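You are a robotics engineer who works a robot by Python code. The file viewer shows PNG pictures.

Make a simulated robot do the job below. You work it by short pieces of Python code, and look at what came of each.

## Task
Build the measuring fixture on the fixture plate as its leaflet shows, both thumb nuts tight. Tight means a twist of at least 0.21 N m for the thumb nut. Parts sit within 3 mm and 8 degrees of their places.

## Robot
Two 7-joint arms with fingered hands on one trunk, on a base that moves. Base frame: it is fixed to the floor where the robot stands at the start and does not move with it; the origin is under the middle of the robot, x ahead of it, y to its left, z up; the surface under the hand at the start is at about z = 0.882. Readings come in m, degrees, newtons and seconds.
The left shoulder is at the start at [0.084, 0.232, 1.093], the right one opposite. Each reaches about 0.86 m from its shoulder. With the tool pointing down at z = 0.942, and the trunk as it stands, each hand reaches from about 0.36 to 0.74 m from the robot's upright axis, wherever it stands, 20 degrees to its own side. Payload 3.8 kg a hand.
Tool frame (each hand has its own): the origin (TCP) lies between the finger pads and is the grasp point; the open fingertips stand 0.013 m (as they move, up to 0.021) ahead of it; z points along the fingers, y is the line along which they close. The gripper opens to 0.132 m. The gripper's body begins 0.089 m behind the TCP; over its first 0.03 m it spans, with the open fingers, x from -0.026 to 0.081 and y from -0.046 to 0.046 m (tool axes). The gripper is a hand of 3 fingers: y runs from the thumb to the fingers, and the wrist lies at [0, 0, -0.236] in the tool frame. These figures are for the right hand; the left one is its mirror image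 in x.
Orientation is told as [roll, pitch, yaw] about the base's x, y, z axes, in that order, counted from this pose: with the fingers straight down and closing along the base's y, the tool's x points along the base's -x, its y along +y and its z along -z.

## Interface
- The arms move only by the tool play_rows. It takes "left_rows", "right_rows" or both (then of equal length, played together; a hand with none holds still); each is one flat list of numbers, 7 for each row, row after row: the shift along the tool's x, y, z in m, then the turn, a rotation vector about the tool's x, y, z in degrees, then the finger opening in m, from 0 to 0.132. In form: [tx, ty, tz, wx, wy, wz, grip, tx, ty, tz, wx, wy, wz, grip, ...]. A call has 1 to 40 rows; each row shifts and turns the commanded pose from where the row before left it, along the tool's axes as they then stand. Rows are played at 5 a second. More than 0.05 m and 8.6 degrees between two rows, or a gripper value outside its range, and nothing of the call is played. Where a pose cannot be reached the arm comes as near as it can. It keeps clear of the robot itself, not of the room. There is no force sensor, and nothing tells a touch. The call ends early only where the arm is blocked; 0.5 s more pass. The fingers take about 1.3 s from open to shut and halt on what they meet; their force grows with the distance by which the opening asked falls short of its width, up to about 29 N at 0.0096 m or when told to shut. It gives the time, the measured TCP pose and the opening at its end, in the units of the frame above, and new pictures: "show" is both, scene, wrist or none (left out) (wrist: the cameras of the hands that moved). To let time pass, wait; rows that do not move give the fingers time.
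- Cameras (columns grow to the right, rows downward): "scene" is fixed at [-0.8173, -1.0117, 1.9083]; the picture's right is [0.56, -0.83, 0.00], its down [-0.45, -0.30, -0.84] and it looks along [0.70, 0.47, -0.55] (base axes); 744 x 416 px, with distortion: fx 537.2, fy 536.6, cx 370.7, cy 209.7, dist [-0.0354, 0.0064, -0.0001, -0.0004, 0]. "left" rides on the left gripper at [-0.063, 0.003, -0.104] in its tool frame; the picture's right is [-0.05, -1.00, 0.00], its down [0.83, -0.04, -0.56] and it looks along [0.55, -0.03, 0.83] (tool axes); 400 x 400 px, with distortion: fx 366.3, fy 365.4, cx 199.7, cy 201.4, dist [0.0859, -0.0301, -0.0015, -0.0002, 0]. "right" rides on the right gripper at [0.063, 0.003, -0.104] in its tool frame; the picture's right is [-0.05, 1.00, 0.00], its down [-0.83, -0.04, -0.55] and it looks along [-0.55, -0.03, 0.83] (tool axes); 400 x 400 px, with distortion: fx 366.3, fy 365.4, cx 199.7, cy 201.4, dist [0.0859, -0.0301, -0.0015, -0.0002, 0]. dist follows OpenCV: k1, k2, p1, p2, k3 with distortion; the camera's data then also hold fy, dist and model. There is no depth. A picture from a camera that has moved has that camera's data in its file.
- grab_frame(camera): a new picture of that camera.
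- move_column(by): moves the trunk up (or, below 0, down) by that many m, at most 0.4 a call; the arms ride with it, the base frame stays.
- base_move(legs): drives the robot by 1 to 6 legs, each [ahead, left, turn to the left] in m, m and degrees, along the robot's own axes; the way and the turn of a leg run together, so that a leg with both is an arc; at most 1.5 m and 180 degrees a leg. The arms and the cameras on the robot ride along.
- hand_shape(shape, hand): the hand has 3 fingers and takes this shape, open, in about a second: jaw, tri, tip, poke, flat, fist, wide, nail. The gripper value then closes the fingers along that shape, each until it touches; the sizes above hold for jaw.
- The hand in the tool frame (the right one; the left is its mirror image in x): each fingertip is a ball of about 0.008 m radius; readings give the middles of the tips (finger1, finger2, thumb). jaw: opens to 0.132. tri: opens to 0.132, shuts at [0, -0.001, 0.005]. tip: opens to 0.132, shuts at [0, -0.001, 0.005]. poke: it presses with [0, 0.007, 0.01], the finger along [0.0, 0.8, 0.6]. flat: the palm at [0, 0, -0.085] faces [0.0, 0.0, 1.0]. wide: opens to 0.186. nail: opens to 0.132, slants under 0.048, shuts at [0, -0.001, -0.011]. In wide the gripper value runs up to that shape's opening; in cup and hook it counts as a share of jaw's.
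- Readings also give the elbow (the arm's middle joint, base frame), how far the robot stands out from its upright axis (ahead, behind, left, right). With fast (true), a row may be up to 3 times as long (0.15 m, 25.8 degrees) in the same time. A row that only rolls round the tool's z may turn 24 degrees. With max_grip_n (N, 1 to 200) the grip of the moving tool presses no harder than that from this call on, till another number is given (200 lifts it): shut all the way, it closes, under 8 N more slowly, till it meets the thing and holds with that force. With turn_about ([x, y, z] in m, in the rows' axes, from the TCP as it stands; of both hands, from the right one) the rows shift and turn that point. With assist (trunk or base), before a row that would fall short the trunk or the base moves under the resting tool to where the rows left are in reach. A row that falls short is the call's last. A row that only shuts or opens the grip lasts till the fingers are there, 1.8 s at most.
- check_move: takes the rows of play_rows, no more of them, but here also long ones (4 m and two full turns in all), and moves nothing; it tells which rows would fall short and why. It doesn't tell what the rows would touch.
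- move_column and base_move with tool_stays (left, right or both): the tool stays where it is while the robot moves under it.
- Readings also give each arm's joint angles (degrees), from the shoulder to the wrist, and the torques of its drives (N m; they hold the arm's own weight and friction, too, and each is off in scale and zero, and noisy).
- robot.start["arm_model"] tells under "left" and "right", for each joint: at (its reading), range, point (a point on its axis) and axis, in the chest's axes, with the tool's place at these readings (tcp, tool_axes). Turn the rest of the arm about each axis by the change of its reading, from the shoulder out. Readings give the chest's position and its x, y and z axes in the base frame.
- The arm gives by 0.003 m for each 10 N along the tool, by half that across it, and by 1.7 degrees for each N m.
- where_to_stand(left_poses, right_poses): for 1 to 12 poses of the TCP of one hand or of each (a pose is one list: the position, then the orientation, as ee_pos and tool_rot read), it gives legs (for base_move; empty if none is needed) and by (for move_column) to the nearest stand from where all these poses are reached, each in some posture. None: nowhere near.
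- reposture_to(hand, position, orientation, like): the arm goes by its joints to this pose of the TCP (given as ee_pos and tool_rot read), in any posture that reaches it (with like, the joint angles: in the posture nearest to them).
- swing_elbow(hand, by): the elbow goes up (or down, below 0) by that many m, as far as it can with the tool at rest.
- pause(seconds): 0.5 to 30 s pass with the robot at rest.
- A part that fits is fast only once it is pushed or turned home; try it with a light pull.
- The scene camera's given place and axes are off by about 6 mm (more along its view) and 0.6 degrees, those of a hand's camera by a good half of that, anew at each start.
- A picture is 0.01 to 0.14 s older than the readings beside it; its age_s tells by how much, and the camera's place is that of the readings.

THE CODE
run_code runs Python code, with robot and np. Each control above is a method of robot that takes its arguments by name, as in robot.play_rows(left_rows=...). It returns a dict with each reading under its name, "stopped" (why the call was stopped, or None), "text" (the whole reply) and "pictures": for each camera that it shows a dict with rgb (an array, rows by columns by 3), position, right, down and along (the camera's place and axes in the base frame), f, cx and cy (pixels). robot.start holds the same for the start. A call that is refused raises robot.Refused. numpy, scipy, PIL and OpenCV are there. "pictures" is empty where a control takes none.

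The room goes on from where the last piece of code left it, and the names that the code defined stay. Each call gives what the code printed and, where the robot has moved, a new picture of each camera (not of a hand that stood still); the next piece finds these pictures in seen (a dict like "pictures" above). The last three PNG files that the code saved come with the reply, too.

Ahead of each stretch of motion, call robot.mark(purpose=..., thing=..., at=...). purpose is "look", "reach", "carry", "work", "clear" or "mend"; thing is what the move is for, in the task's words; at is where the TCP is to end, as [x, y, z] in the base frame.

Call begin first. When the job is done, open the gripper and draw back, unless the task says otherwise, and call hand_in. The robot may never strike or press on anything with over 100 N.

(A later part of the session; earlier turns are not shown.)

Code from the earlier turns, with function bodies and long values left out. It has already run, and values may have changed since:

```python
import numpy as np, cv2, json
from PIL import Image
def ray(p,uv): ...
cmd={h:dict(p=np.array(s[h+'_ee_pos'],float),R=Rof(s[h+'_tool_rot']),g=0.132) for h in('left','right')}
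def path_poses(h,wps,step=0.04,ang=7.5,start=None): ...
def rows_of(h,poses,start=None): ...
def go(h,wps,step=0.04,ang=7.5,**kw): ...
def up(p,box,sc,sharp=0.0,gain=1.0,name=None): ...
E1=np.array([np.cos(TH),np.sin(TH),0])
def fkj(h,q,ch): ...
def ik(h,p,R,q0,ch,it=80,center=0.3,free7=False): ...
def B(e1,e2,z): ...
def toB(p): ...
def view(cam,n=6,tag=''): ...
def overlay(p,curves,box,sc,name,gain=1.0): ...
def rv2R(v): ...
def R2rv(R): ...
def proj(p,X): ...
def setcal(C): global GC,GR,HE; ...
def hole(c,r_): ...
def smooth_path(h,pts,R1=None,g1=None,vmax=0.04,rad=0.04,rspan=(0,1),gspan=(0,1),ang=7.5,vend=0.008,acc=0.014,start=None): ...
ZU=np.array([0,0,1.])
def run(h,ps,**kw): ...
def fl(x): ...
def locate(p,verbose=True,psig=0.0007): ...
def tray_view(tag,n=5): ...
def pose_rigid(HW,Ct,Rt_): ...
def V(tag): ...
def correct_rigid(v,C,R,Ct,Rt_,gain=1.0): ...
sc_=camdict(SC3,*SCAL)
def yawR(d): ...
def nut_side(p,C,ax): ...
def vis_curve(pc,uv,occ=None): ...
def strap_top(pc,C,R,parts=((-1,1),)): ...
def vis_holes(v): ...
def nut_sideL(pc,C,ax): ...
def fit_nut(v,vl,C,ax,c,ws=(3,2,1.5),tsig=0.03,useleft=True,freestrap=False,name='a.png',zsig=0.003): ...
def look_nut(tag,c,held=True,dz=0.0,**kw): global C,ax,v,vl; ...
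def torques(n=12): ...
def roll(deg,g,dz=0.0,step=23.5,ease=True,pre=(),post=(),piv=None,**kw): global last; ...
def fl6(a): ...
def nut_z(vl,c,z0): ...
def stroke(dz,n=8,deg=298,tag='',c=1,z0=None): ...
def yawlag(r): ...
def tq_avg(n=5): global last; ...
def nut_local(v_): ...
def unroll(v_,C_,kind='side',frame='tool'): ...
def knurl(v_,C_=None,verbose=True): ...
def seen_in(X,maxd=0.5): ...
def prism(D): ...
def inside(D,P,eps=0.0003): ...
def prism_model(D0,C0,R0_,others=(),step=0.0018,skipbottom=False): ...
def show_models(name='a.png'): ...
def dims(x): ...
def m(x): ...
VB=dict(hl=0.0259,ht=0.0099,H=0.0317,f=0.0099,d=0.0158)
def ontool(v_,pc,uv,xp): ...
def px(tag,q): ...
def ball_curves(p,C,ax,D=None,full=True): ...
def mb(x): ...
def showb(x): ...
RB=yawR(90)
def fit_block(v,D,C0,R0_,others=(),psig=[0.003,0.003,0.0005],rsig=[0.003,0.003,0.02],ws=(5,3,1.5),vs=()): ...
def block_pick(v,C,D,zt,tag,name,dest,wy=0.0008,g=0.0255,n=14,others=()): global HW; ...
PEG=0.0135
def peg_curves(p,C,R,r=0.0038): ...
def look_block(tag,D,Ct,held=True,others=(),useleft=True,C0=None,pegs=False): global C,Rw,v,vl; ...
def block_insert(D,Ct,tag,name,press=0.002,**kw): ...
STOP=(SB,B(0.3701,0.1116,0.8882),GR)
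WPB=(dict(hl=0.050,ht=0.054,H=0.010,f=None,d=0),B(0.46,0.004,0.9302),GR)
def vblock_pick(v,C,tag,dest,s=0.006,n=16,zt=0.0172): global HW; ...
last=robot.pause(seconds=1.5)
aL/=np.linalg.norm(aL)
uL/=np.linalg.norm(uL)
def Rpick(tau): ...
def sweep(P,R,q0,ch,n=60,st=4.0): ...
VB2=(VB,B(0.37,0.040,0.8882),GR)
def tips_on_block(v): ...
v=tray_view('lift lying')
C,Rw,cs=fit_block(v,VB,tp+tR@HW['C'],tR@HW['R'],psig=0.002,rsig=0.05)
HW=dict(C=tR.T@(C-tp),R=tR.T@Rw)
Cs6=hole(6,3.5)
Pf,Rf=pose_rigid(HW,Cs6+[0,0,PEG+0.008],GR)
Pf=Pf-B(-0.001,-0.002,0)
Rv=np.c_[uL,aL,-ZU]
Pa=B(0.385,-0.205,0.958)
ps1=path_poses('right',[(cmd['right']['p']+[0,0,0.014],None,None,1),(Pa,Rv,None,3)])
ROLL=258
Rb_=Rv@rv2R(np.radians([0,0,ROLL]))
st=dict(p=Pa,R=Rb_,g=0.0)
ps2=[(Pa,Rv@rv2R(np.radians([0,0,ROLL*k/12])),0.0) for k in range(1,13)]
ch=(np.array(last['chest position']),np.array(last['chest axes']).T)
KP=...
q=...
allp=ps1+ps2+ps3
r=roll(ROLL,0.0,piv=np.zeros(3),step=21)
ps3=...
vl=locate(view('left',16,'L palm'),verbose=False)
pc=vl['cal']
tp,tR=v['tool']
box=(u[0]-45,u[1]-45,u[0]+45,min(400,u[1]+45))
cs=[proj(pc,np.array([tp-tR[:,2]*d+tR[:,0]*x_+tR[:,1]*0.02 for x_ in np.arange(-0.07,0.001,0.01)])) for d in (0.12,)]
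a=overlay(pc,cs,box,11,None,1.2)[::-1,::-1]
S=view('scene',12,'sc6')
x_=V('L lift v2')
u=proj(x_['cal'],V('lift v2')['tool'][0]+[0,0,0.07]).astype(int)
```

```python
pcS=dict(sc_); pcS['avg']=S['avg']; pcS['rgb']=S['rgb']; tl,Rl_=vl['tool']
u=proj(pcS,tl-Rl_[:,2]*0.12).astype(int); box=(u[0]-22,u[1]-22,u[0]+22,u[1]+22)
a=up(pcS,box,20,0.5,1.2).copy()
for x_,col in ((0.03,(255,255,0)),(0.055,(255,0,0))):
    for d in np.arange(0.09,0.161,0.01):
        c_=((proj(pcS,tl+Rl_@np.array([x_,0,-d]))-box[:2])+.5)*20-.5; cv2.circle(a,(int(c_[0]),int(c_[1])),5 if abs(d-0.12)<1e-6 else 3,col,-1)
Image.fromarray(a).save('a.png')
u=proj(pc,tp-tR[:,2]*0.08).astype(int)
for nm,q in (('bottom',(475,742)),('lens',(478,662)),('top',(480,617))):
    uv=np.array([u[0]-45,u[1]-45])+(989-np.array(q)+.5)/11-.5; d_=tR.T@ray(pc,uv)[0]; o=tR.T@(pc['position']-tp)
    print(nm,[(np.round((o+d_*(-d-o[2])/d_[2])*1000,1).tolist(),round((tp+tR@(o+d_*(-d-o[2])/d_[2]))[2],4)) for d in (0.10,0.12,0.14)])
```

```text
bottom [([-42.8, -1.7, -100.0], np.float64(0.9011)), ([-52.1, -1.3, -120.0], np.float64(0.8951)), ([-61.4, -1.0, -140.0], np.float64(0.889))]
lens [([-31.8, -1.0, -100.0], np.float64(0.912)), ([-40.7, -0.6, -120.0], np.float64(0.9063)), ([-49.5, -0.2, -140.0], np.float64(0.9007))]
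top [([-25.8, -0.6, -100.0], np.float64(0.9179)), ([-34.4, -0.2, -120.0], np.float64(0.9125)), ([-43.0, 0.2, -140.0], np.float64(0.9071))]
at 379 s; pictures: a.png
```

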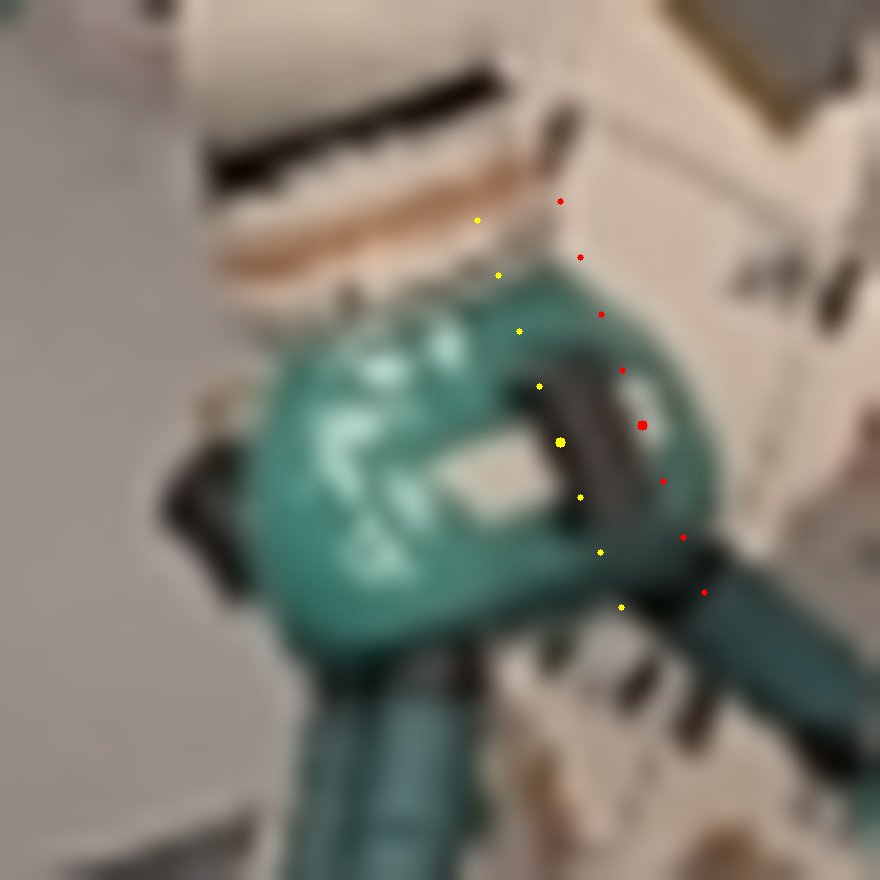

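```python
Rtilt=rv2R(-E1*np.radians(1.8))@GR   # top of the block leans away from the hand, wrist rises
print('wrist rises by',((Rtilt@Rw.T)@(-tR[:,2]*0.1)+tR[:,2]*0.1)[2])
def aim_mouth(depth):
    Cb=Cs6+Rtilt[:,2]*(PEG-depth); return correct_rigid(v,C,Rw,Cb,Rtilt)
pa,Ra_=aim_mouth(-0.003); pb,_=aim_mouth(0.001); pc_,_=aim_mouth(0.004); pd,_=aim_mouth(0.0068)
print('housing z',(pd+v['off']+Ra_@np.array([-0.045,0,-0.104]))[2])
go('right',[(pa,Ra_,None,1),(pb,None,None,1),(pc_,None,None,1),(pd,None,None,1)])
look_block('in lying',VB,Cs6,others=[STOP,WPB,VB2])
```

```text
wrist rises by 0.002760235192736861
housing z 0.8870830462065463
right t 380.6 pos [0.3259, -0.2051, 0.911] rot [1.1, 79.3, -106.2] err mm [-1.7 -0.9 -0.6] deg [-0.1  0.   0.1] open 0.0468 
   q [96.7, 101.8, -102.5, 132.8, 16.7, 37.6, 135.3] tq [6.28, 4.9, 4.45, 0.9, 0.6, 0.67, -0.06]
in lying marks 4 rms 0.38 tool [ 0.3699 -0.1096  0.9118] true-read [ 0.3 -0.3  0.2] true-cmd [-0.75 -1.43  0.25] [-0.13 -0.1   0.  ] sd [0.14 0.23 0.22]
ref [ 0.3695 -0.1033  0.8945] rot about e1,e2,z [-2.07 -0.22 -0.28] fit 0.25 287
in tool [-15.9  -0.6   9.4] base err [-0.24  0.61  6.3 ] peg tips err [array([-0.19,  0.04, -7.12]), array([-0.19,  0.21, -7.26])]
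at 381 s; pictures: scene, right, a.png
```

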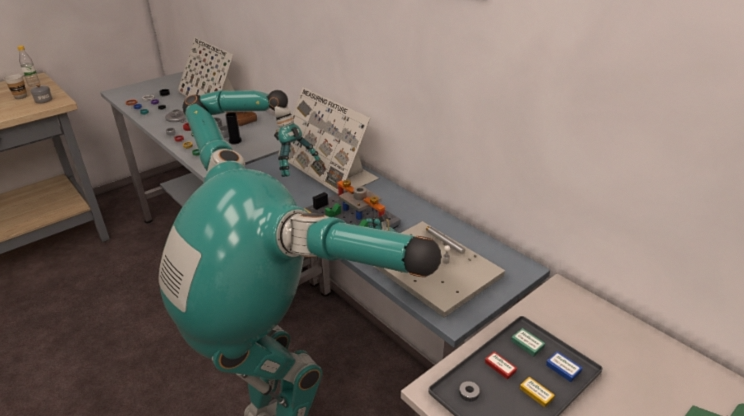

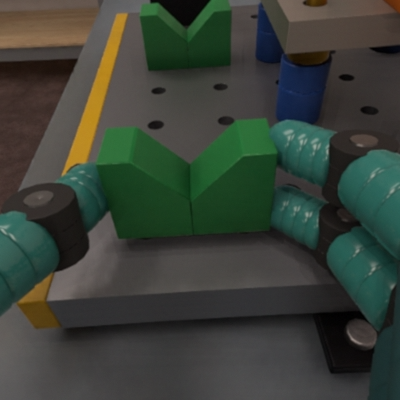

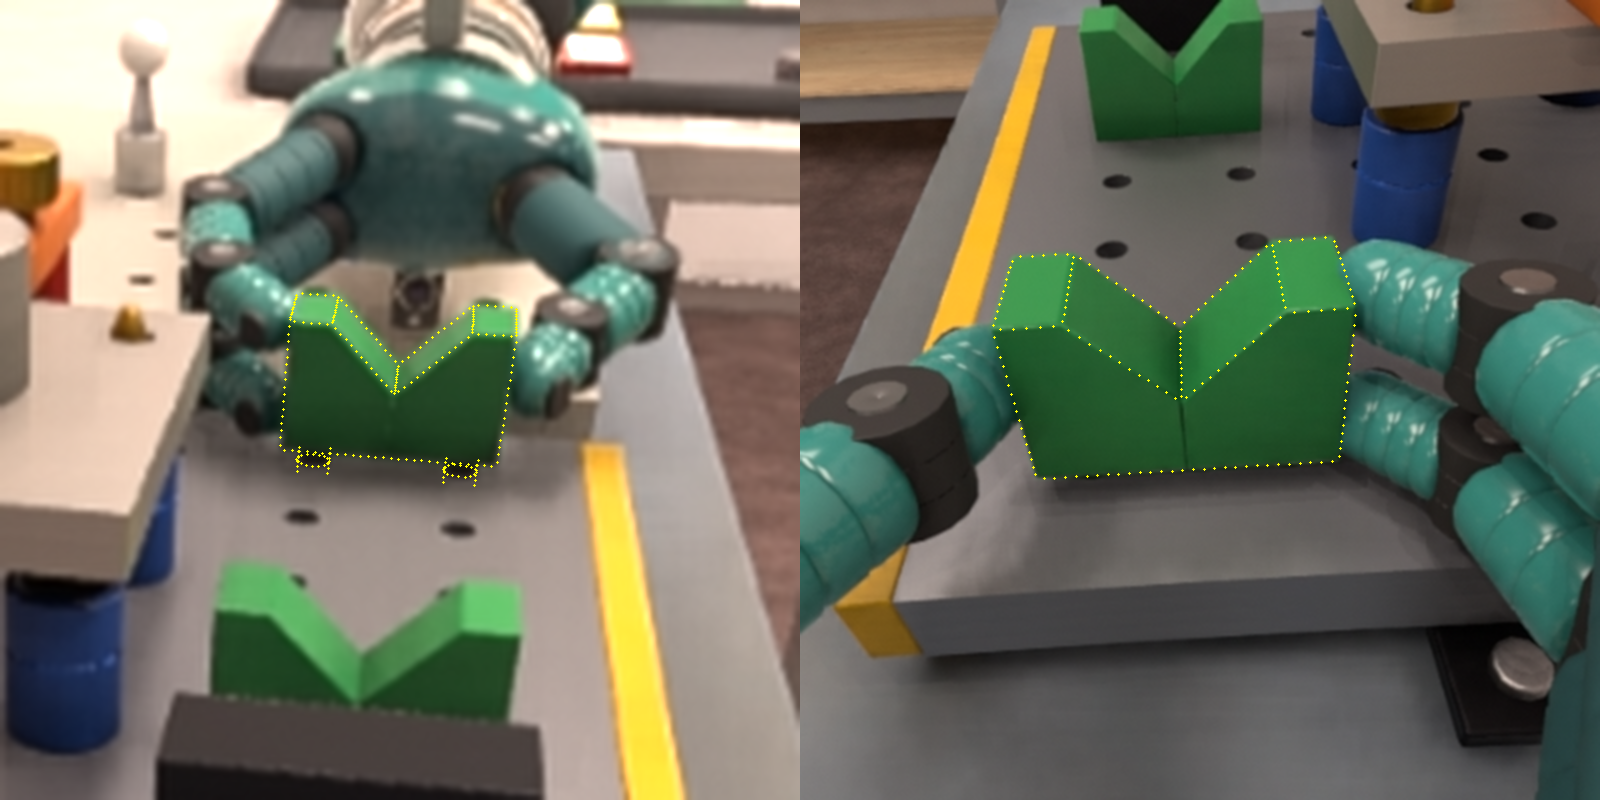

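```python
go('right',[(None,None,0.061,1),(None,None,0.061,1)])
look_block('rel lying',VB,Cs6,held=False,others=[STOP,WPB,VB2],C0=Cs6+[0,0,0.001])
Cup=C.copy()
def hand_pts(g):
    t=g/2+0.008; P=[]
    for x_ in(-0.012,0.012):
        P+=[(x_,t,0.005,0.0105),(x_,t+0.015,-0.0115,0.011),(x_,0.043+0.42*(t-0.013),-0.043,0.012),(x_,0.04,-0.07,0.012)]
    P+=[(0,-t,0.004,0.0105),(0,-t-0.010,-0.017,0.013),(0,-0.046-0.55*(t-0.013),-0.042,0.015),(0,-0.04,-0.07,0.014)]
    P+=[(0.066,0.004,-0.104,0.022),(-0.037,0,-0.112,0.012),(0,0.02,-0.11,0.03),(0,-0.02,-0.11,0.03),(0,0,-0.17,0.031),(0,0,-0.236,0.037)]
    return np.array(P)
BOX={'plate':((0.322,0.525),(-0.134,0.142),(0.86,0.8882)),'tray':((0.315,0.5734),(-0.52,-0.181),(0.86,0.8824)),'wp':((0.41,0.51),(-0.05,0.058),(0.888,0.9402)),'boss':((0.438,0.482),(-0.018,0.026),(0.94,0.968)),
 'strap5':((0.448,0.472),(-0.114,-0.026),(0.888,0.9502)),'strap1':((0.448,0.472),(0.034,0.122),(0.888,0.9502)),'nut5':((0.446,0.474),(-0.082,-0.053),(0.95,0.9672)),'nut1':((0.446,0.474),(0.062,0.09),(0.95,0.9672)),
 'stop':((0.344,0.396),(0.102,0.122),(0.888,0.932)),'vb2':((0.344,0.396),(0.03,0.05),(0.888,0.92)),'vb6':((0.344,0.396),(-0.114,-0.094),(0.888,0.92)),'ball':((0.464,0.484),(-0.389,-0.369),(0.88,0.9425))}
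def clearance(ps,skip=()):
    best={}
    for i,(p_,R_,g_) in enumerate(ps):
        H=hand_pts(max(g_,0.012)); W=np.array([toB(k) for k in p_+B(-0.001,-0.002,0)+H[:,:3]@R_.T])
        for n_,b in BOX.items():
            if n_ in skip: continue
            b=np.array(b); d=np.linalg.norm(np.maximum(np.maximum(b[:,0]-W,W-b[:,1]),0),axis=1)-H[:,3]; k=np.argmin(d)
            if n_ not in best or d[k]<best[n_][0]: best[n_]=(round(d[k],4),i,int(k))
    return {k:v_ for k,v_ in best.items() if v_[0]<0.02}
p0=cmd['right']['p']; tg=Cs6+[0,0,0.052]-E1*0.006-B(-0.002,-0.0026,0.0005)
ps=smooth_path('right',[p0+B(-0.002,-0.018,0.028),np.r_[tg[:2],0.972]+B(-0.003,-0.012,0),tg],RB,0.029,rad=0.02,rspan=(0.13,0.9),gspan=(0.35,0.8),ang=8.3,vend=0.005)
q=np.array(last['right_joint angles'],float)
for i,(p_,R_,g_) in enumerate(ps):
    q,e,mg,el=ik('right',p_,R_,q,ch,center=0.1,free7=True)
    if i%3==0 or i==len(ps)-1: print(i,np.round(toB(p_),3),np.round(q),round(g_,3),clearance([(p_,R_,g_)]))
print(robot.check_move(right_rows=rows_of('right',ps))['text'].split('\n')[0])
```

```text
right t 381.9 pos [0.326, -0.2054, 0.9113] rot [1.3, 79.3, -105.9] err mm [-1.6 -1.2 -0.3] deg [-0.1  0.   0.2] open 0.0605 
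   q [96.8, 101.9, -102.5, 132.8, 16.7, 37.6, 135.4] tq [6.49, 5.15, 4.83, 1.13, 0.42, 0.61, -0.03]
rel lying marks 4 rms 0.39 tool [ 0.3701 -0.1098  0.9119] true-read [ 0.4 -0.3  0. ] true-cmd [-0.57 -1.69  0.37] [-0.18 -0.13 -0.02] sd [0.15 0.23 0.22]
ref [ 0.3697 -0.104   0.8881] rot about e1,e2,z [ 0.41 -0.07 -0.22] fit 0.18 357
in tool [-22.3  -0.6  10.2] base err [-0.02 -0.06 -0.07] peg tips err [array([ -0.  ,  -0.04, -13.55]), array([ -0.  ,   0.1 , -13.59])]
0 [ 0.37  -0.111  0.916] [  94.  102. -100.  133.   16.   38.  136.] 0.061 {'plate': (np.float64(0.0043), 0, 0), 'tray': (np.float64(0.0053), 0, 13), 'strap5': (np.float64(0.0162), 0, 5), 'vb6': (np.float64(0.0015), 0, 0)}
3 [ 0.369 -0.118  0.928] [ 93. 111. -93. 141.   8.  27. 157.] 0.061 {'plate': (np.float64(0.0119), 0, 0), 'vb6': (np.float64(0.0045), 0, 0)}
6 [ 0.368 -0.122  0.941] [  66.  119.  -49.  151.  -38.   14. -124.] 0.058 {'vb6': (np.float64(0.0178), 0, 4)}
9 [ 0.366 -0.12   0.955] [ 28. 120.  14. 150. -72.  35. -52.] 0.046 {}
12 [ 0.364 -0.111  0.962] [-12. 132.  64. 140. -67.  56. -26.] 0.035 {}
15 [ 0.365 -0.105  0.949] [-31. 146.  81. 127. -62.  75.  -9.] 0.029 {'vb6': (np.float64(0.0164), 0, 8)}
17 [ 0.366 -0.101  0.94 ] [-33. 148.  82. 126. -63.  76.  -7.] 0.029 {'vb6': (np.float64(0.0083), 0, 0)}
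right hand would fall short: row 6, 7, 8, 9, 10, 11, 12, 13, 14, 15, 16, 17 (row 6: joint 4 at its end (1 is at the shoulder); short by 0.003 m and 4.0 degrees; another posture of the arm reaches the last pose; with assist the robot looks for a place from which the rows are in reach)
at 382 s; pictures: scene, right, a.png
```

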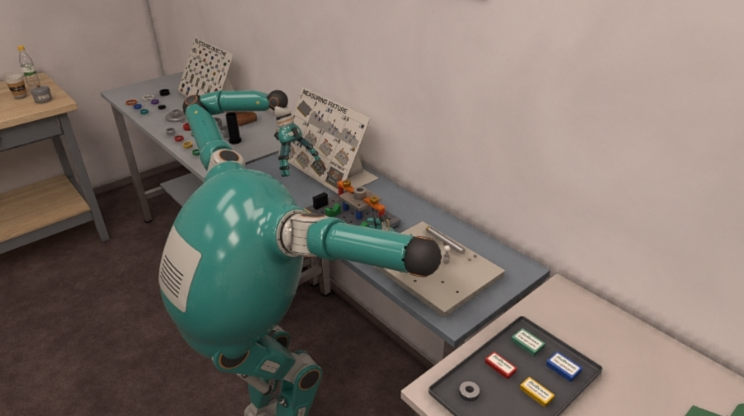

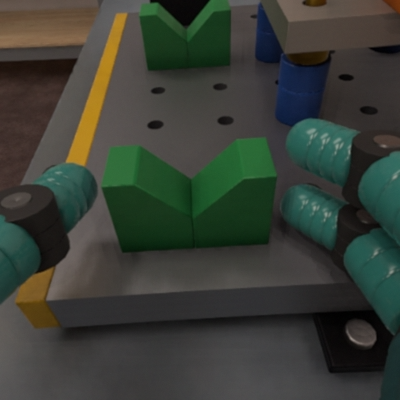

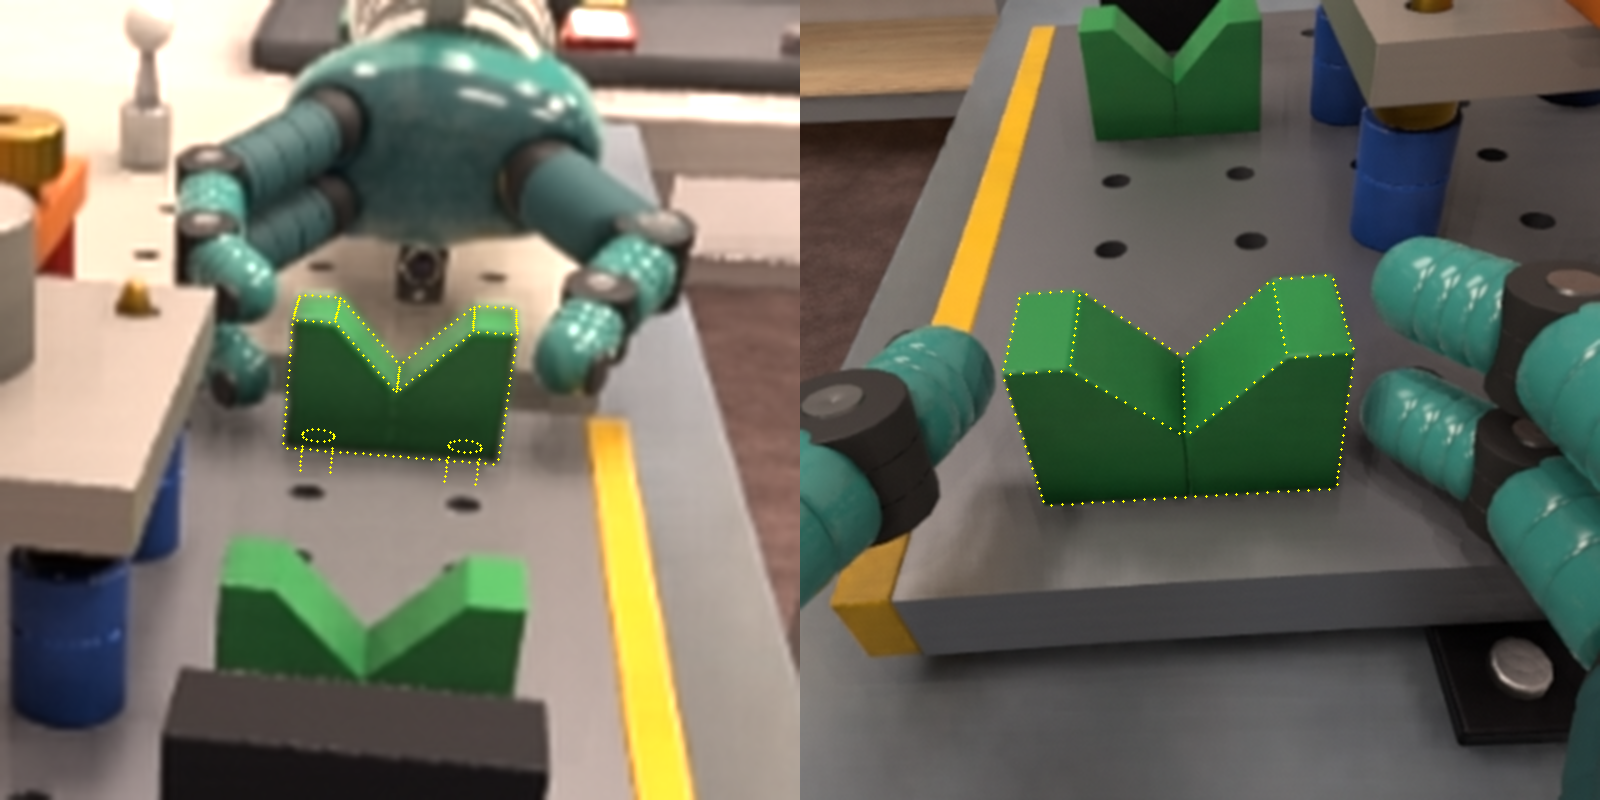

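```python
q0=np.array(last['right_joint angles'],float); ch=(np.array(last['chest position']),np.array(last['chest axes']).T)
q1,e,mg,el=ik('right',tg,RB,[132,68,-85,132,-68,84,0],ch,center=0.05); print(np.round(q1),e)
ts=np.linspace(0,1,201); Rs_=[fkj('right',q0+(q1-q0)*np.r_[np.ones(6)*min(1,t*1.15),t],ch)[1] for t in ts]
e0=R2rv(cmd['right']['R']@Rs_[0].T); e1_=R2rv(RB@Rs_[-1].T)
Rs_=[rv2R(e0*(1-t)+e1_*t)@R_ for t,R_ in zip(ts,Rs_)]
arc=np.r_[0,np.cumsum([np.degrees(np.linalg.norm(R2rv(a_.T@b_))) for a_,b_ in zip(Rs_[:-1],Rs_[1:])])]; n=int(np.ceil(arc[-1]/8.0)); print(arc[-1],n)
Rn=[Rs_[np.argmin(np.abs(arc-arc[-1]*k/n))] for k in range(1,n+1)]
p0=cmd['right']['p']; pa=p0+B(-0.001,-0.012,0.024)
way=np.array([pa,p0+B(0.006,-0.016,0.05),np.r_[tg[:2],0.966]+B(0.003,-0.004,0),tg+[0,0,0.012]])
ps=[(p0+B(0,-0.003,0.008),cmd['right']['R'],0.061),(pa,cmd['right']['R'],0.061)]
for k,R_ in enumerate(Rn):
    t=(k+1)/n; p_=(1-t)**3*way[0]+3*t*(1-t)**2*way[1]+3*t*t*(1-t)*way[2]+t**3*way[3]
    ps.append((p_,R_,0.061+(0.029-0.061)*np.clip((t-0.25)/0.5,0,1)))
ps+=[(tg+[0,0,0.004],RB,0.029),(tg,RB,0.029)]
q=q0.copy()
for i,(p_,R_,g_) in enumerate(ps):
    q,e,mg,el=ik('right',p_,R_,q,ch,center=0.1,free7=True)
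    if i%3==0 or i==len(ps)-1: print(i,np.round(toB(p_),3),np.round(q),round(g_,3),clearance([(p_,R_,g_)]))
print(np.abs(np.array(rows_of('right',ps)).reshape(-1,7)).max(0), max(np.linalg.norm(np.array(rows_of('right',ps)).reshape(-1,7)[:,3:6],axis=1)))
print(robot.check_move(right_rows=rows_of('right',ps))['text'].split('\n')[0])
```

```text
[133.  69. -82. 134. -68.  82.   3.] 3.4219371797089426e-16
259.86568619725693 33
0 [ 0.371 -0.111  0.92 ] [ 95. 103. -99. 133.  16.  38. 138.] 0.061 {'plate': (np.float64(0.0083), 0, 0), 'tray': (np.float64(0.0093), 0, 13), 'strap5': (np.float64(0.0161), 0, 5), 'vb6': (np.float64(0.0017), 0, 0)}
3 [ 0.371 -0.121  0.94 ] [ 92. 103. -91. 129.   8.  47. 134.] 0.061 {'strap5': (np.float64(0.0161), 0, 1), 'vb6': (np.float64(0.0078), 0, 8)}
6 [ 0.372 -0.121  0.946] [ 90.  98. -84. 122.   0.  56. 124.] 0.061 {'strap5': (np.float64(0.0198), 0, 1), 'vb6': (np.float64(0.0075), 0, 8)}
9 [ 0.372 -0.12   0.951] [ 90.  92. -77. 116.  -7.  65. 113.] 0.061 {'tray': (np.float64(0.0175), 0, 10), 'vb6': (np.float64(0.01), 0, 8)}
12 [ 0.372 -0.118  0.954] [ 92.  87. -72. 112. -15.  72. 101.] 0.056 {'tray': (np.float64(0.0188), 0, 10), 'vb6': (np.float64(0.0081), 0, 8)}
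15 [ 0.372 -0.116  0.957] [ 96.  82. -69. 110. -23.  79.  88.] 0.05 {'vb6': (np.float64(0.0032), 0, 8)}
18 [ 0.371 -0.113  0.959] [102.  78. -70. 109. -30.  84.  74.] 0.044 {'vb6': (np.float64(0.0031), 0, 8)}
21 [ 0.37  -0.111  0.96 ] [111.  76. -74. 111. -36.  86.  59.] 0.038 {'strap5': (np.float64(0.0009), 0, 10), 'vb6': (np.float64(0.0104), 0, 8)}
24 [ 0.369 -0.108  0.959] [120.  74. -79. 115. -42.  86.  45.] 0.032 {'strap5': (np.float64(0.0145), 0, 10), 'nut5': (np.float64(0.0086), 0, 10), 'vb6': (np.float64(0.0167), 0, 8)}
27 [ 0.368 -0.105  0.958] [127.  72. -81. 121. -50.  85.  32.] 0.029 {}
30 [ 0.367 -0.103  0.956] [131.  71. -80. 128. -60.  84.  23.] 0.029 {}
33 [ 0.366 -0.102  0.953] [132.  69. -78. 134. -66.  85.  10.] 0.029 {'vb6': (np.float64(0.0193), 0, 0)}
36 [ 0.366 -0.101  0.94 ] [131.  69. -80. 134. -68.  84.   3.] 0.029 {'vb6': (np.float64(0.0083), 0, 0)}
[0.0141 0.0013 0.0118 3.5561 4.4085 8.0326 0.061 ] 8.821330409780852
every row is in reach
at 382 s; pictures: scene
```

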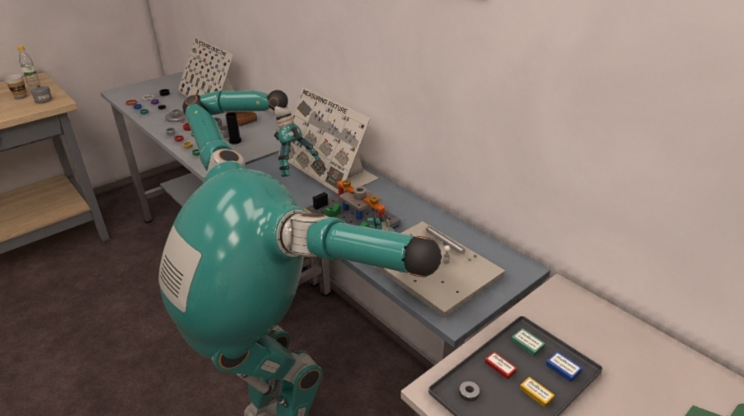

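```python
Yv=-50; Rv2=yawR(Yv); top=np.r_[tg[:2],0.975]
st=dict(p=pa,R=cmd['right']['R'],g=0.061)
psA=[(p0+B(0,-0.003,0.008),cmd['right']['R'],0.061),(pa,cmd['right']['R'],0.061)]+smooth_path('right',[p0+B(-0.004,-0.025,0.07),top],Rv2,0.029,rad=0.04,gspan=(0.15,0.7),ang=8.3,start=st)
psB=[(top,yawR(Yv+(90-Yv)*k/7),0.029) for k in range(1,8)]+[(tg+[0,0,0.02],RB,0.029),(tg+[0,0,0.006],RB,0.029),(tg,RB,0.029)]
q=q0.copy()
for i,(p_,R_,g_) in enumerate(psA+psB):
    q,e,mg,el=ik('right',p_,R_,q,ch,center=0.1,free7=True)
    if i%3==0: print(i,np.round(toB(p_),3),np.round(q),round(g_,3))
print(len(psA),clearance(psA[2:]+psB), max(np.linalg.norm(np.array(rows_of('right',psA)).reshape(-1,7)[:,3:6],axis=1)))
print(robot.check_move(right_rows=rows_of('right',psA+psB))['text'].split('\n')[0])
```

```text
0 [ 0.371 -0.111  0.92 ] [ 95. 103. -99. 133.  16.  38. 138.] 0.061
3 [ 0.369 -0.122  0.942] [ 96. 104. -90. 129.  -1.  47. 149.] 0.061
6 [ 0.369 -0.125  0.952] [100.  98. -81. 123. -17.  59. 154.] 0.054
9 [ 0.368 -0.126  0.963] [105.  92. -74. 120. -30.  70. 154.] 0.044
12 [ 0.367 -0.124  0.973] [113.  85. -71. 120. -40.  80. 152.] 0.034
15 [ 0.366 -0.115  0.977] [123.  78. -73. 123. -50.  85. 147.] 0.029
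18 [ 0.366 -0.105  0.976] [132.  72. -76. 129. -60.  87. 143.] 0.029
21 [ 0.366 -0.101  0.975] [133.  69. -75. 132. -63.  88. 102.] 0.029
24 [ 0.366 -0.101  0.975] [133.  69. -75. 132. -63.  88.  42.] 0.029
27 [ 0.366 -0.101  0.96 ] [132.  69. -77. 133. -65.  86.   2.] 0.029
20 {'strap5': (np.float64(0.0155), 2, 1), 'vb6': (np.float64(0.005), 0, 0)} 7.954521421974347
every row is in reach
at 382 s; pictures: scene
```

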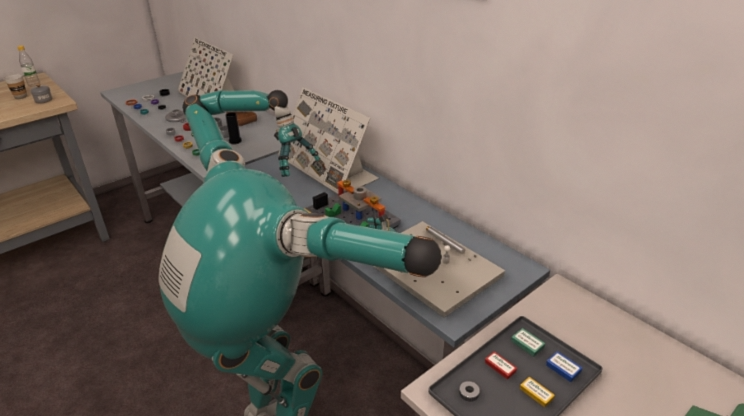

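```python
robot.mark(purpose='mend',thing='V-block',at=fl(Cs6+[0,0,0.017]-E1*0.006))
run('right',psA+psB)
v=tray_view('pre v2b')
C,Rw,cs=fit_block(v,VB,Cs6,GR)
overlay(v['cal'],[c[1] for c in cs],(0,0,400,400),2.5,'a.png',1.3);
```

```text
right t 388.3 pos [0.3232, -0.1991, 0.9409] rot [0.3, -0.3, 164.2] err mm [-1.6 -2.8  1.2] deg [-0.2  0.4 -0.1] open 0.0285 
   q [123.1, 67.6, -69.9, 134.3, -69.5, 89.6, 5.4] tq [10.74, 3.14, 4.97, -1.44, -0.05, 0.01, 0.01]
pre v2b marks 2 rms 0.25 tool [ 0.3633 -0.104   0.9401] true-read [-1.5  0.6 -0.7] true-cmd [-2.41 -2.75  0.44] [-0.32  0.31 -0.09] sd [0.12 0.11 0.31]
   tips [[0.0117, 0.023, 0.0056], [-0.0118, 0.023, 0.0049], [-0.0002, -0.0228, 0.0041]]
ref [ 0.3696 -0.1041  0.8886] rot about e1,e2,z [ 0.08 -0.41 -0.16] fit 0.23 166
in tool [ 6.5 -0.3 51.5]
at 388 s; pictures: scene, right, a.png
```

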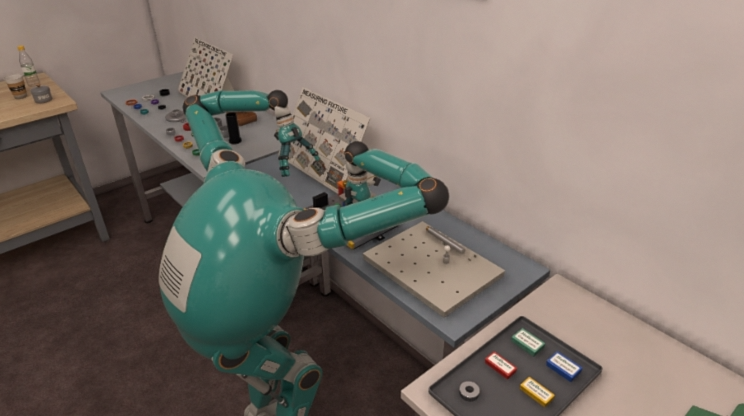

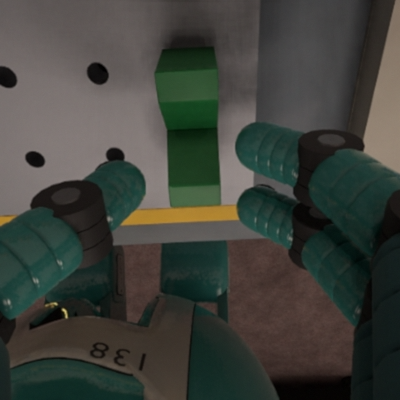

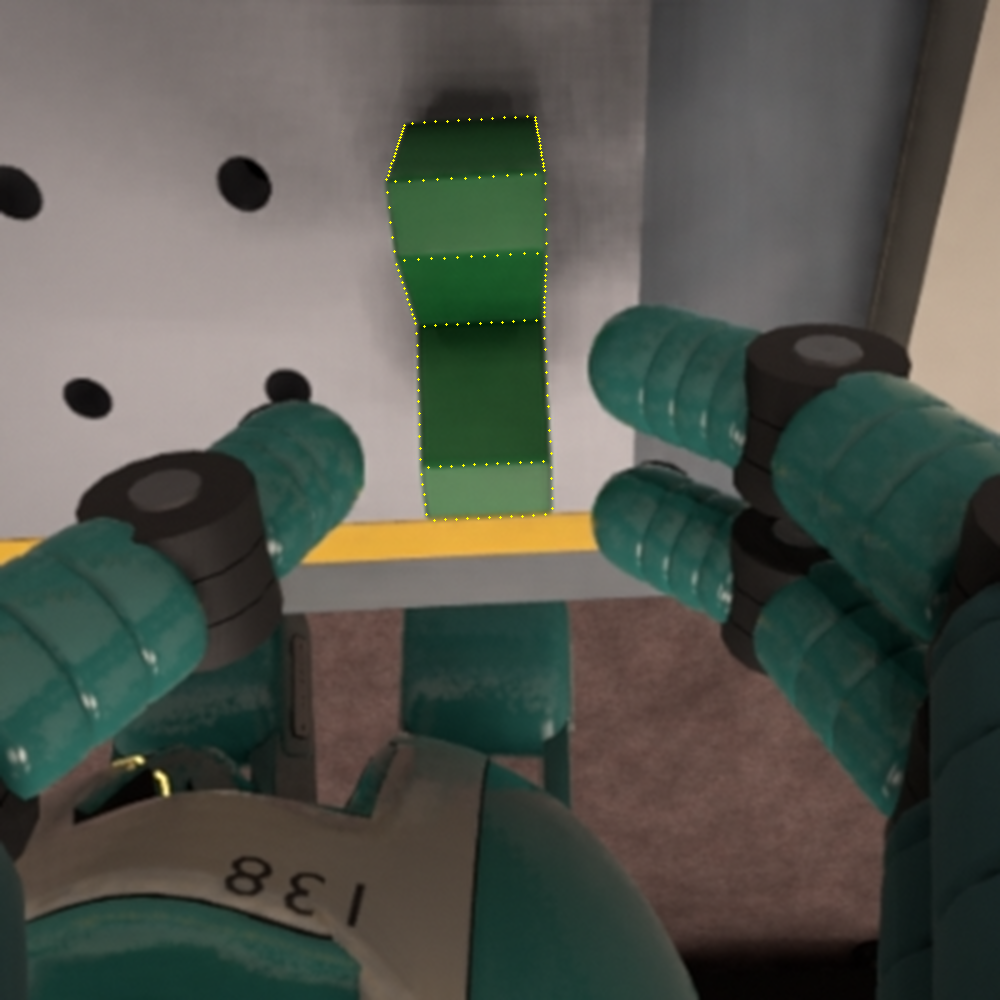

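```python
import inspect
print(toB(C), v.keys() if hasattr(v,'keys') else type(v))
```

```text
[ 0.3696 -0.1041  0.8886] dict_keys(['position', 'right', 'down', 'along', 'f', 'cx', 'cy', 'fy', 'dist', 'model', 'age_s', 'rgb', 'avg', 'cam', 'tag', 'ee', 'rot', 'tips', 'q', 'cmd', 'teal', 'lm', 'holes', 'sd', 'cal', 'tool', 'toolcam', 'off', 'roff'])
at 388 s; pictures: none, as the robot has not moved
```

```python
robot.mark(purpose='reach',thing='V-block',at=fl(C+[0,0,0.017]))
v,C,Rw=vblock_pick(v,C,'v2b',hole(4,3.5)+[0,0,0.017]-E1*0.006)
print(np.round(HW['C']*1000,1), np.round(np.degrees(R2rv(GR.T@Rw)),2), toB(C), last['right_gripper'] if 'right_gripper' in last else [k for k in last.keys()])
```

```text
right t 390.8 pos [0.3234, -0.1987, 0.907] rot [1.0, -0.2, 164.3] err mm [-1.5 -1.8  1.6] deg [-0.1  0.2 -0. ] open 0.0153 
   q [119.3, 66.2, -72.4, 135.9, -75.4, 87.8, 6.8] tq [11.77, 2.85, 5.22, -1.69, 0.04, 0.04, 0.02]
tips [[0.0122, 0.0151, 0.006], [-0.0116, 0.0149, 0.0046], [0.0002, -0.0175, 0.0039]]
right t 391.8 pos [0.322, -0.1979, 0.9306] rot [1.0, -0.2, 164.3] err mm [-2.9 -1.   1.2] deg [-0.1  0.2 -0. ] open 0.0151 
   q [122.7, 67.0, -71.5, 134.8, -71.1, 89.0, 5.8] tq [11.26, 2.92, 5.45, -2.28, 0.02, 0.12, -0.04]
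lift v2b marks 2 rms 0.11 tool [ 0.3637 -0.1049  0.9302] true-read [-0.3 -0.7 -0.9] true-cmd [-2.3  -3.07  0.82] [-0.25  0.17 -0.11] sd [0.1 0.1 0.3]
   tips [[0.0119, 0.0151, 0.0044], [-0.0116, 0.0149, 0.0046], [0.0002, -0.0175, 0.0039]]
ref [ 0.3686 -0.1038  0.9122] rot about e1,e2,z [ 0.14 -0.23  0.39] fit 0.18 121
in tool [ 4.9 -1.5 18. ]
[ 4.9 -1.5 18. ] [ 0.14 -0.23  0.39] [ 0.3686 -0.1038  0.9122] ['stopped', 'text', 'time_s', 'left_ee_pos', 'left_tool_rot', 'left_opening', 'left_shape', 'left_fingertips', 'left_joint angles', 'left_joint torques', 'left_elbow', 'right_ee_pos', 'right_tool_rot', 'right_opening', 'right_shape', 'right_fingertips', 'right_joint angles', 'right_joint torques', 'right_elbow', "right joints allow a turn about the tool's z of", 'trunk travel left (down, up)', 'robot x, y, heading', 'stands out', 'chest position', 'chest axes', 'pictures']
at 392 s; pictures: scene, right, a.png
```

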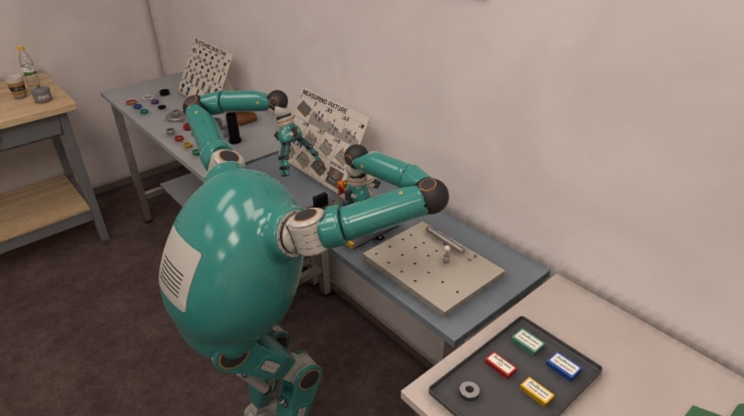

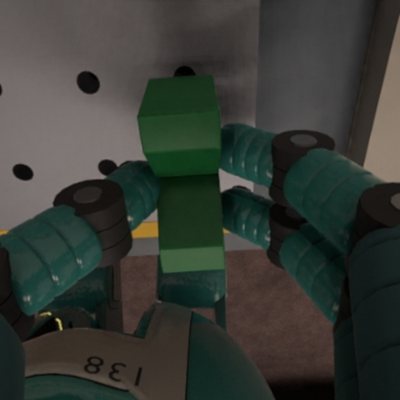

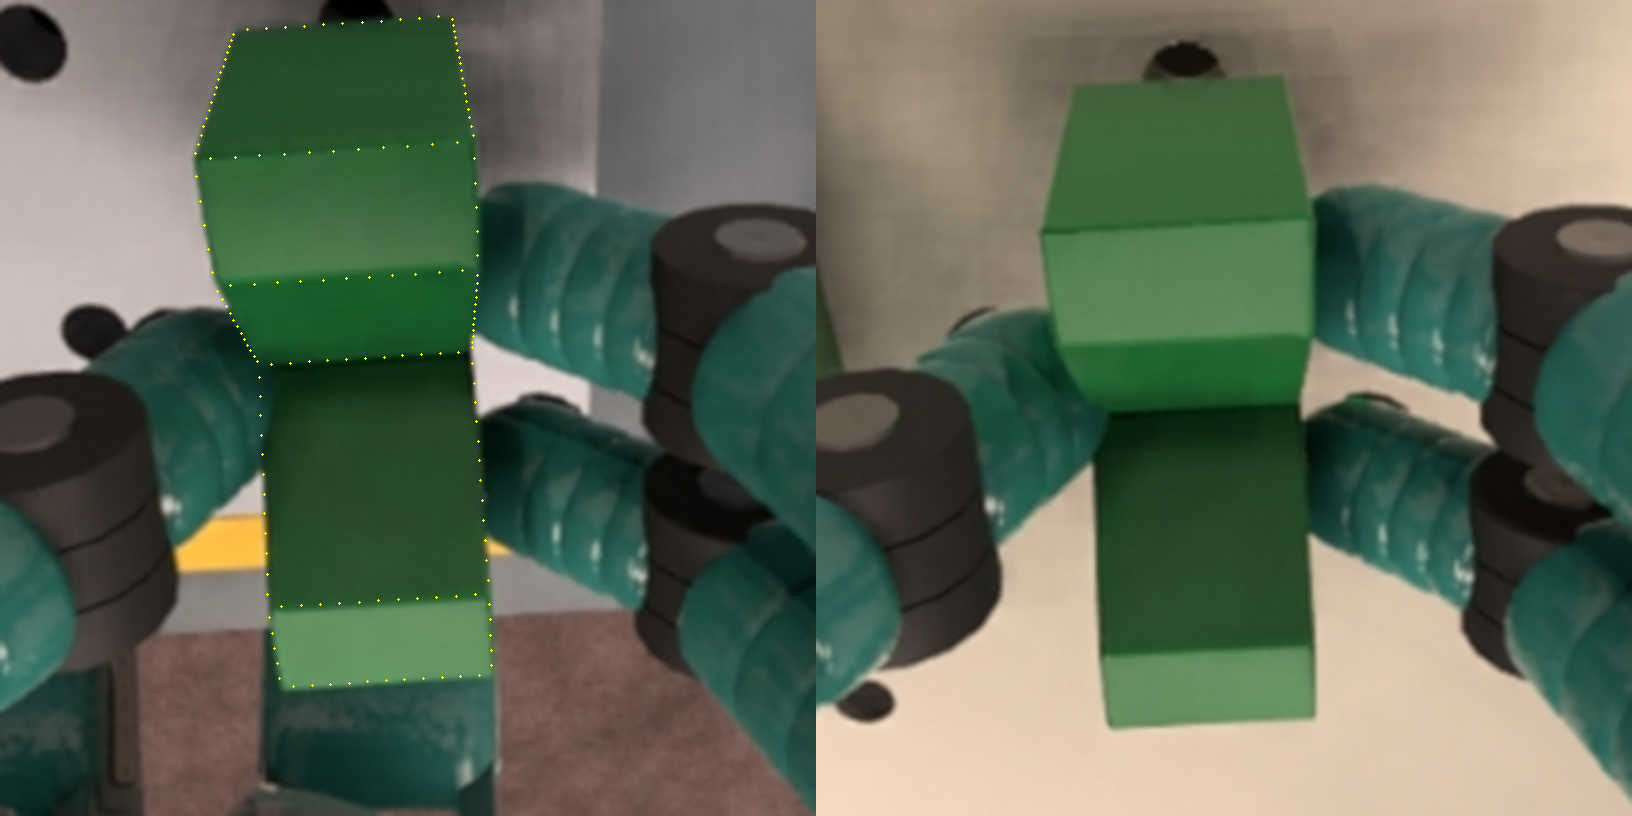

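```python
print({k:np.round(np.array(b),3).tolist() for k,b in BOX.items()})
Ct=hole(4,3.5); pt,Rt=pose_rigid(HW,Ct+[0,0,PEG+0.0048],GR); pt=pt-B(-0.0024,-0.0029,0.0003)
p0=cmd['right']['p']
ps=smooth_path('right',[pt+[0,0,0.006],pt],Rt,vmax=0.024,acc=0.007,rad=0.01)
print(len(ps),toB(pt),toB(p0))
```

```text
{'plate': [[0.322, 0.525], [-0.134, 0.142], [0.86, 0.888]], 'tray': [[0.315, 0.573], [-0.52, -0.181], [0.86, 0.882]], 'wp': [[0.41, 0.51], [-0.05, 0.058], [0.888, 0.94]], 'boss': [[0.438, 0.482], [-0.018, 0.026], [0.94, 0.968]], 'strap5': [[0.448, 0.472], [-0.114, -0.026], [0.888, 0.95]], 'strap1': [[0.448, 0.472], [0.034, 0.122], [0.888, 0.95]], 'nut5': [[0.446, 0.474], [-0.082, -0.053], [0.95, 0.967]], 'nut1': [[0.446, 0.474], [0.062, 0.09], [0.95, 0.967]], 'stop': [[0.344, 0.396], [0.102, 0.122], [0.888, 0.932]], 'vb2': [[0.344, 0.396], [0.03, 0.05], [0.888, 0.92]], 'vb6': [[0.344, 0.396], [-0.114, -0.094], [0.888, 0.92]], 'ball': [[0.464, 0.484], [-0.389, -0.369], [0.88, 0.942]]}
6 [ 0.3673 -0.0301  0.9242] [ 0.366  -0.1018  0.9294]
at 392 s; pictures: none, as the robot has not moved
```

```python
BOX.pop('vb6')
cl=clearance([(p,R,0.02) for p,R,g in ps]+[(pt-[0,0,0.02],Rt,0.03)]); print(cl)
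if all(x[0]>0.003 for k,x in cl.items()):
    run('right',ps)
    look_block('hover v2b',VB,Ct,others=[STOP,WPB,VB2])
```

```text
{'plate': (np.float64(0.0009), 6, 4), 'vb2': (np.float64(0.012), 6, 10)}
at 392 s; pictures: none, as the robot has not moved
```

```python
run('right',ps)
look_block('hover v2b',VB,Ct,others=[STOP,WPB,VB2])
```

```text
right t 393.4 pos [0.3439, -0.1304, 0.9248] rot [1.2, -0.4, 163.8] err mm [-1.7 -2.3  0.6] deg [-0.  0. -0.] open 0.0151 
   q [125.0, 52.1, -73.1, 127.0, -73.3, 88.8, 13.6] tq [12.24, 3.74, 5.72, -1.53, -0.06, -0.06, -0.04]
hover v2b marks 2 rms 0.05 tool [ 0.3655 -0.0332  0.925 ] true-read [-0.9 -0.5 -0.1] true-cmd [-1.83 -3.18  0.8 ] [-0.06 -0.05 -0.09] sd [0.08 0.08 0.11]
ref [ 0.3705 -0.0324  0.9075] rot about e1,e2,z [-0.21  0.77 -0.11] fit 0.28 227
in tool [ 5.  -1.3 17.5] base err [ 0.7  -0.46 19.29] peg tips err [array([ 0.51, -0.55,  5.55]), array([ 0.52, -0.47,  6.04])]
at 393 s; pictures: scene, right, a.png
```

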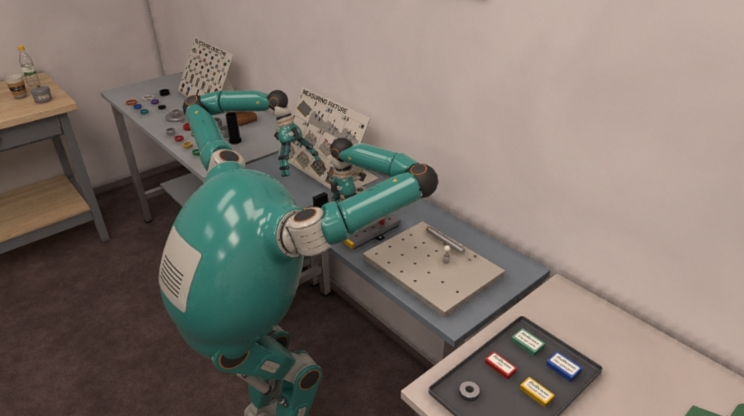

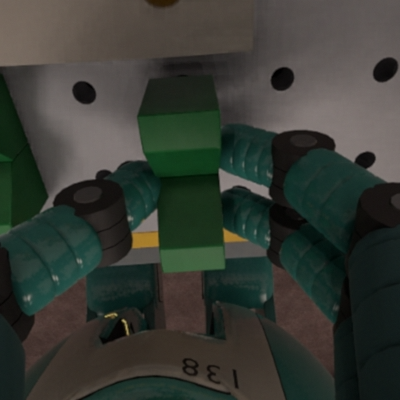

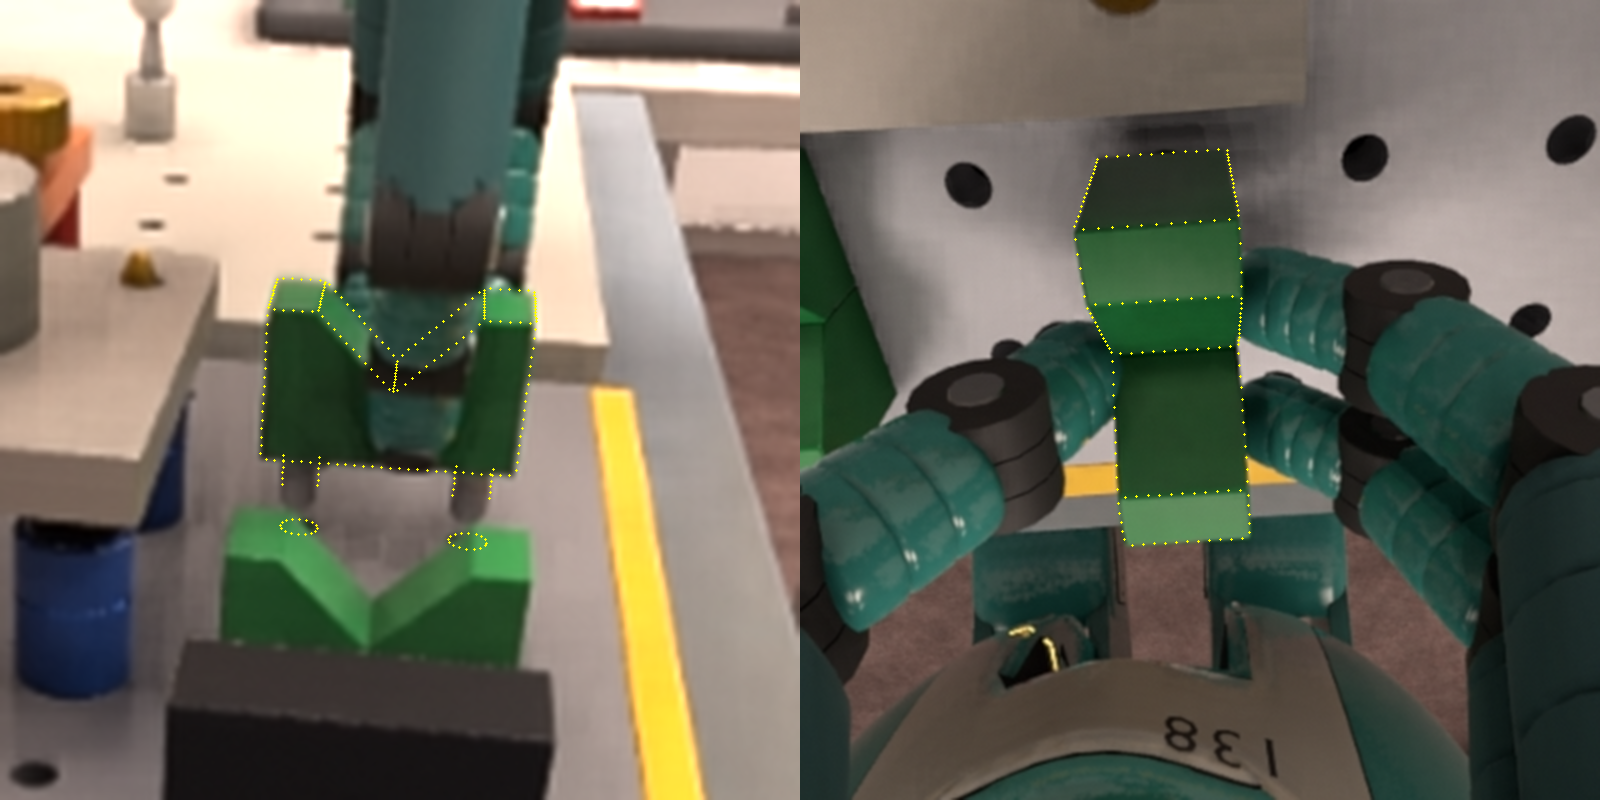

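```python
ok=block_insert(VB,Ct,'v2b','V-block',press=0.0015,others=[STOP,WPB,VB2]); print(ok)
```

```text
right t 395.2 pos [0.3443, -0.1282, 0.9059] rot [1.0, 0.1, 163.7] err mm [-0.6 -0.7  2.5] deg [ 0.1  0.1 -0.2] open 0.0152 
   q [123.3, 51.5, -75.4, 128.3, -76.8, 86.6, 14.5] tq [11.34, 3.1, 5.1, -1.33, -0.22, -0.27, 0.05]
seat v2b marks 2 rms 0.04 tool [ 0.3646 -0.0324  0.9055] true-read [-1.4 -1.4  0.3] true-cmd [-1.86 -2.76  2.13] [ 0.08  0.13 -0.17] sd [0.05 0.05 0.09]
ref [ 0.3695 -0.0315  0.888 ] rot about e1,e2,z [ 0.32  0.44 -0.33] fit 0.22 180
in tool [ 4.8 -1.2 17.5] base err [-0.25  0.37 -0.2 ] peg tips err [array([ -0.35,   0.34, -13.84]), array([ -0.35,   0.55, -13.56])]
True
at 395 s; pictures: scene, right, a.png
```

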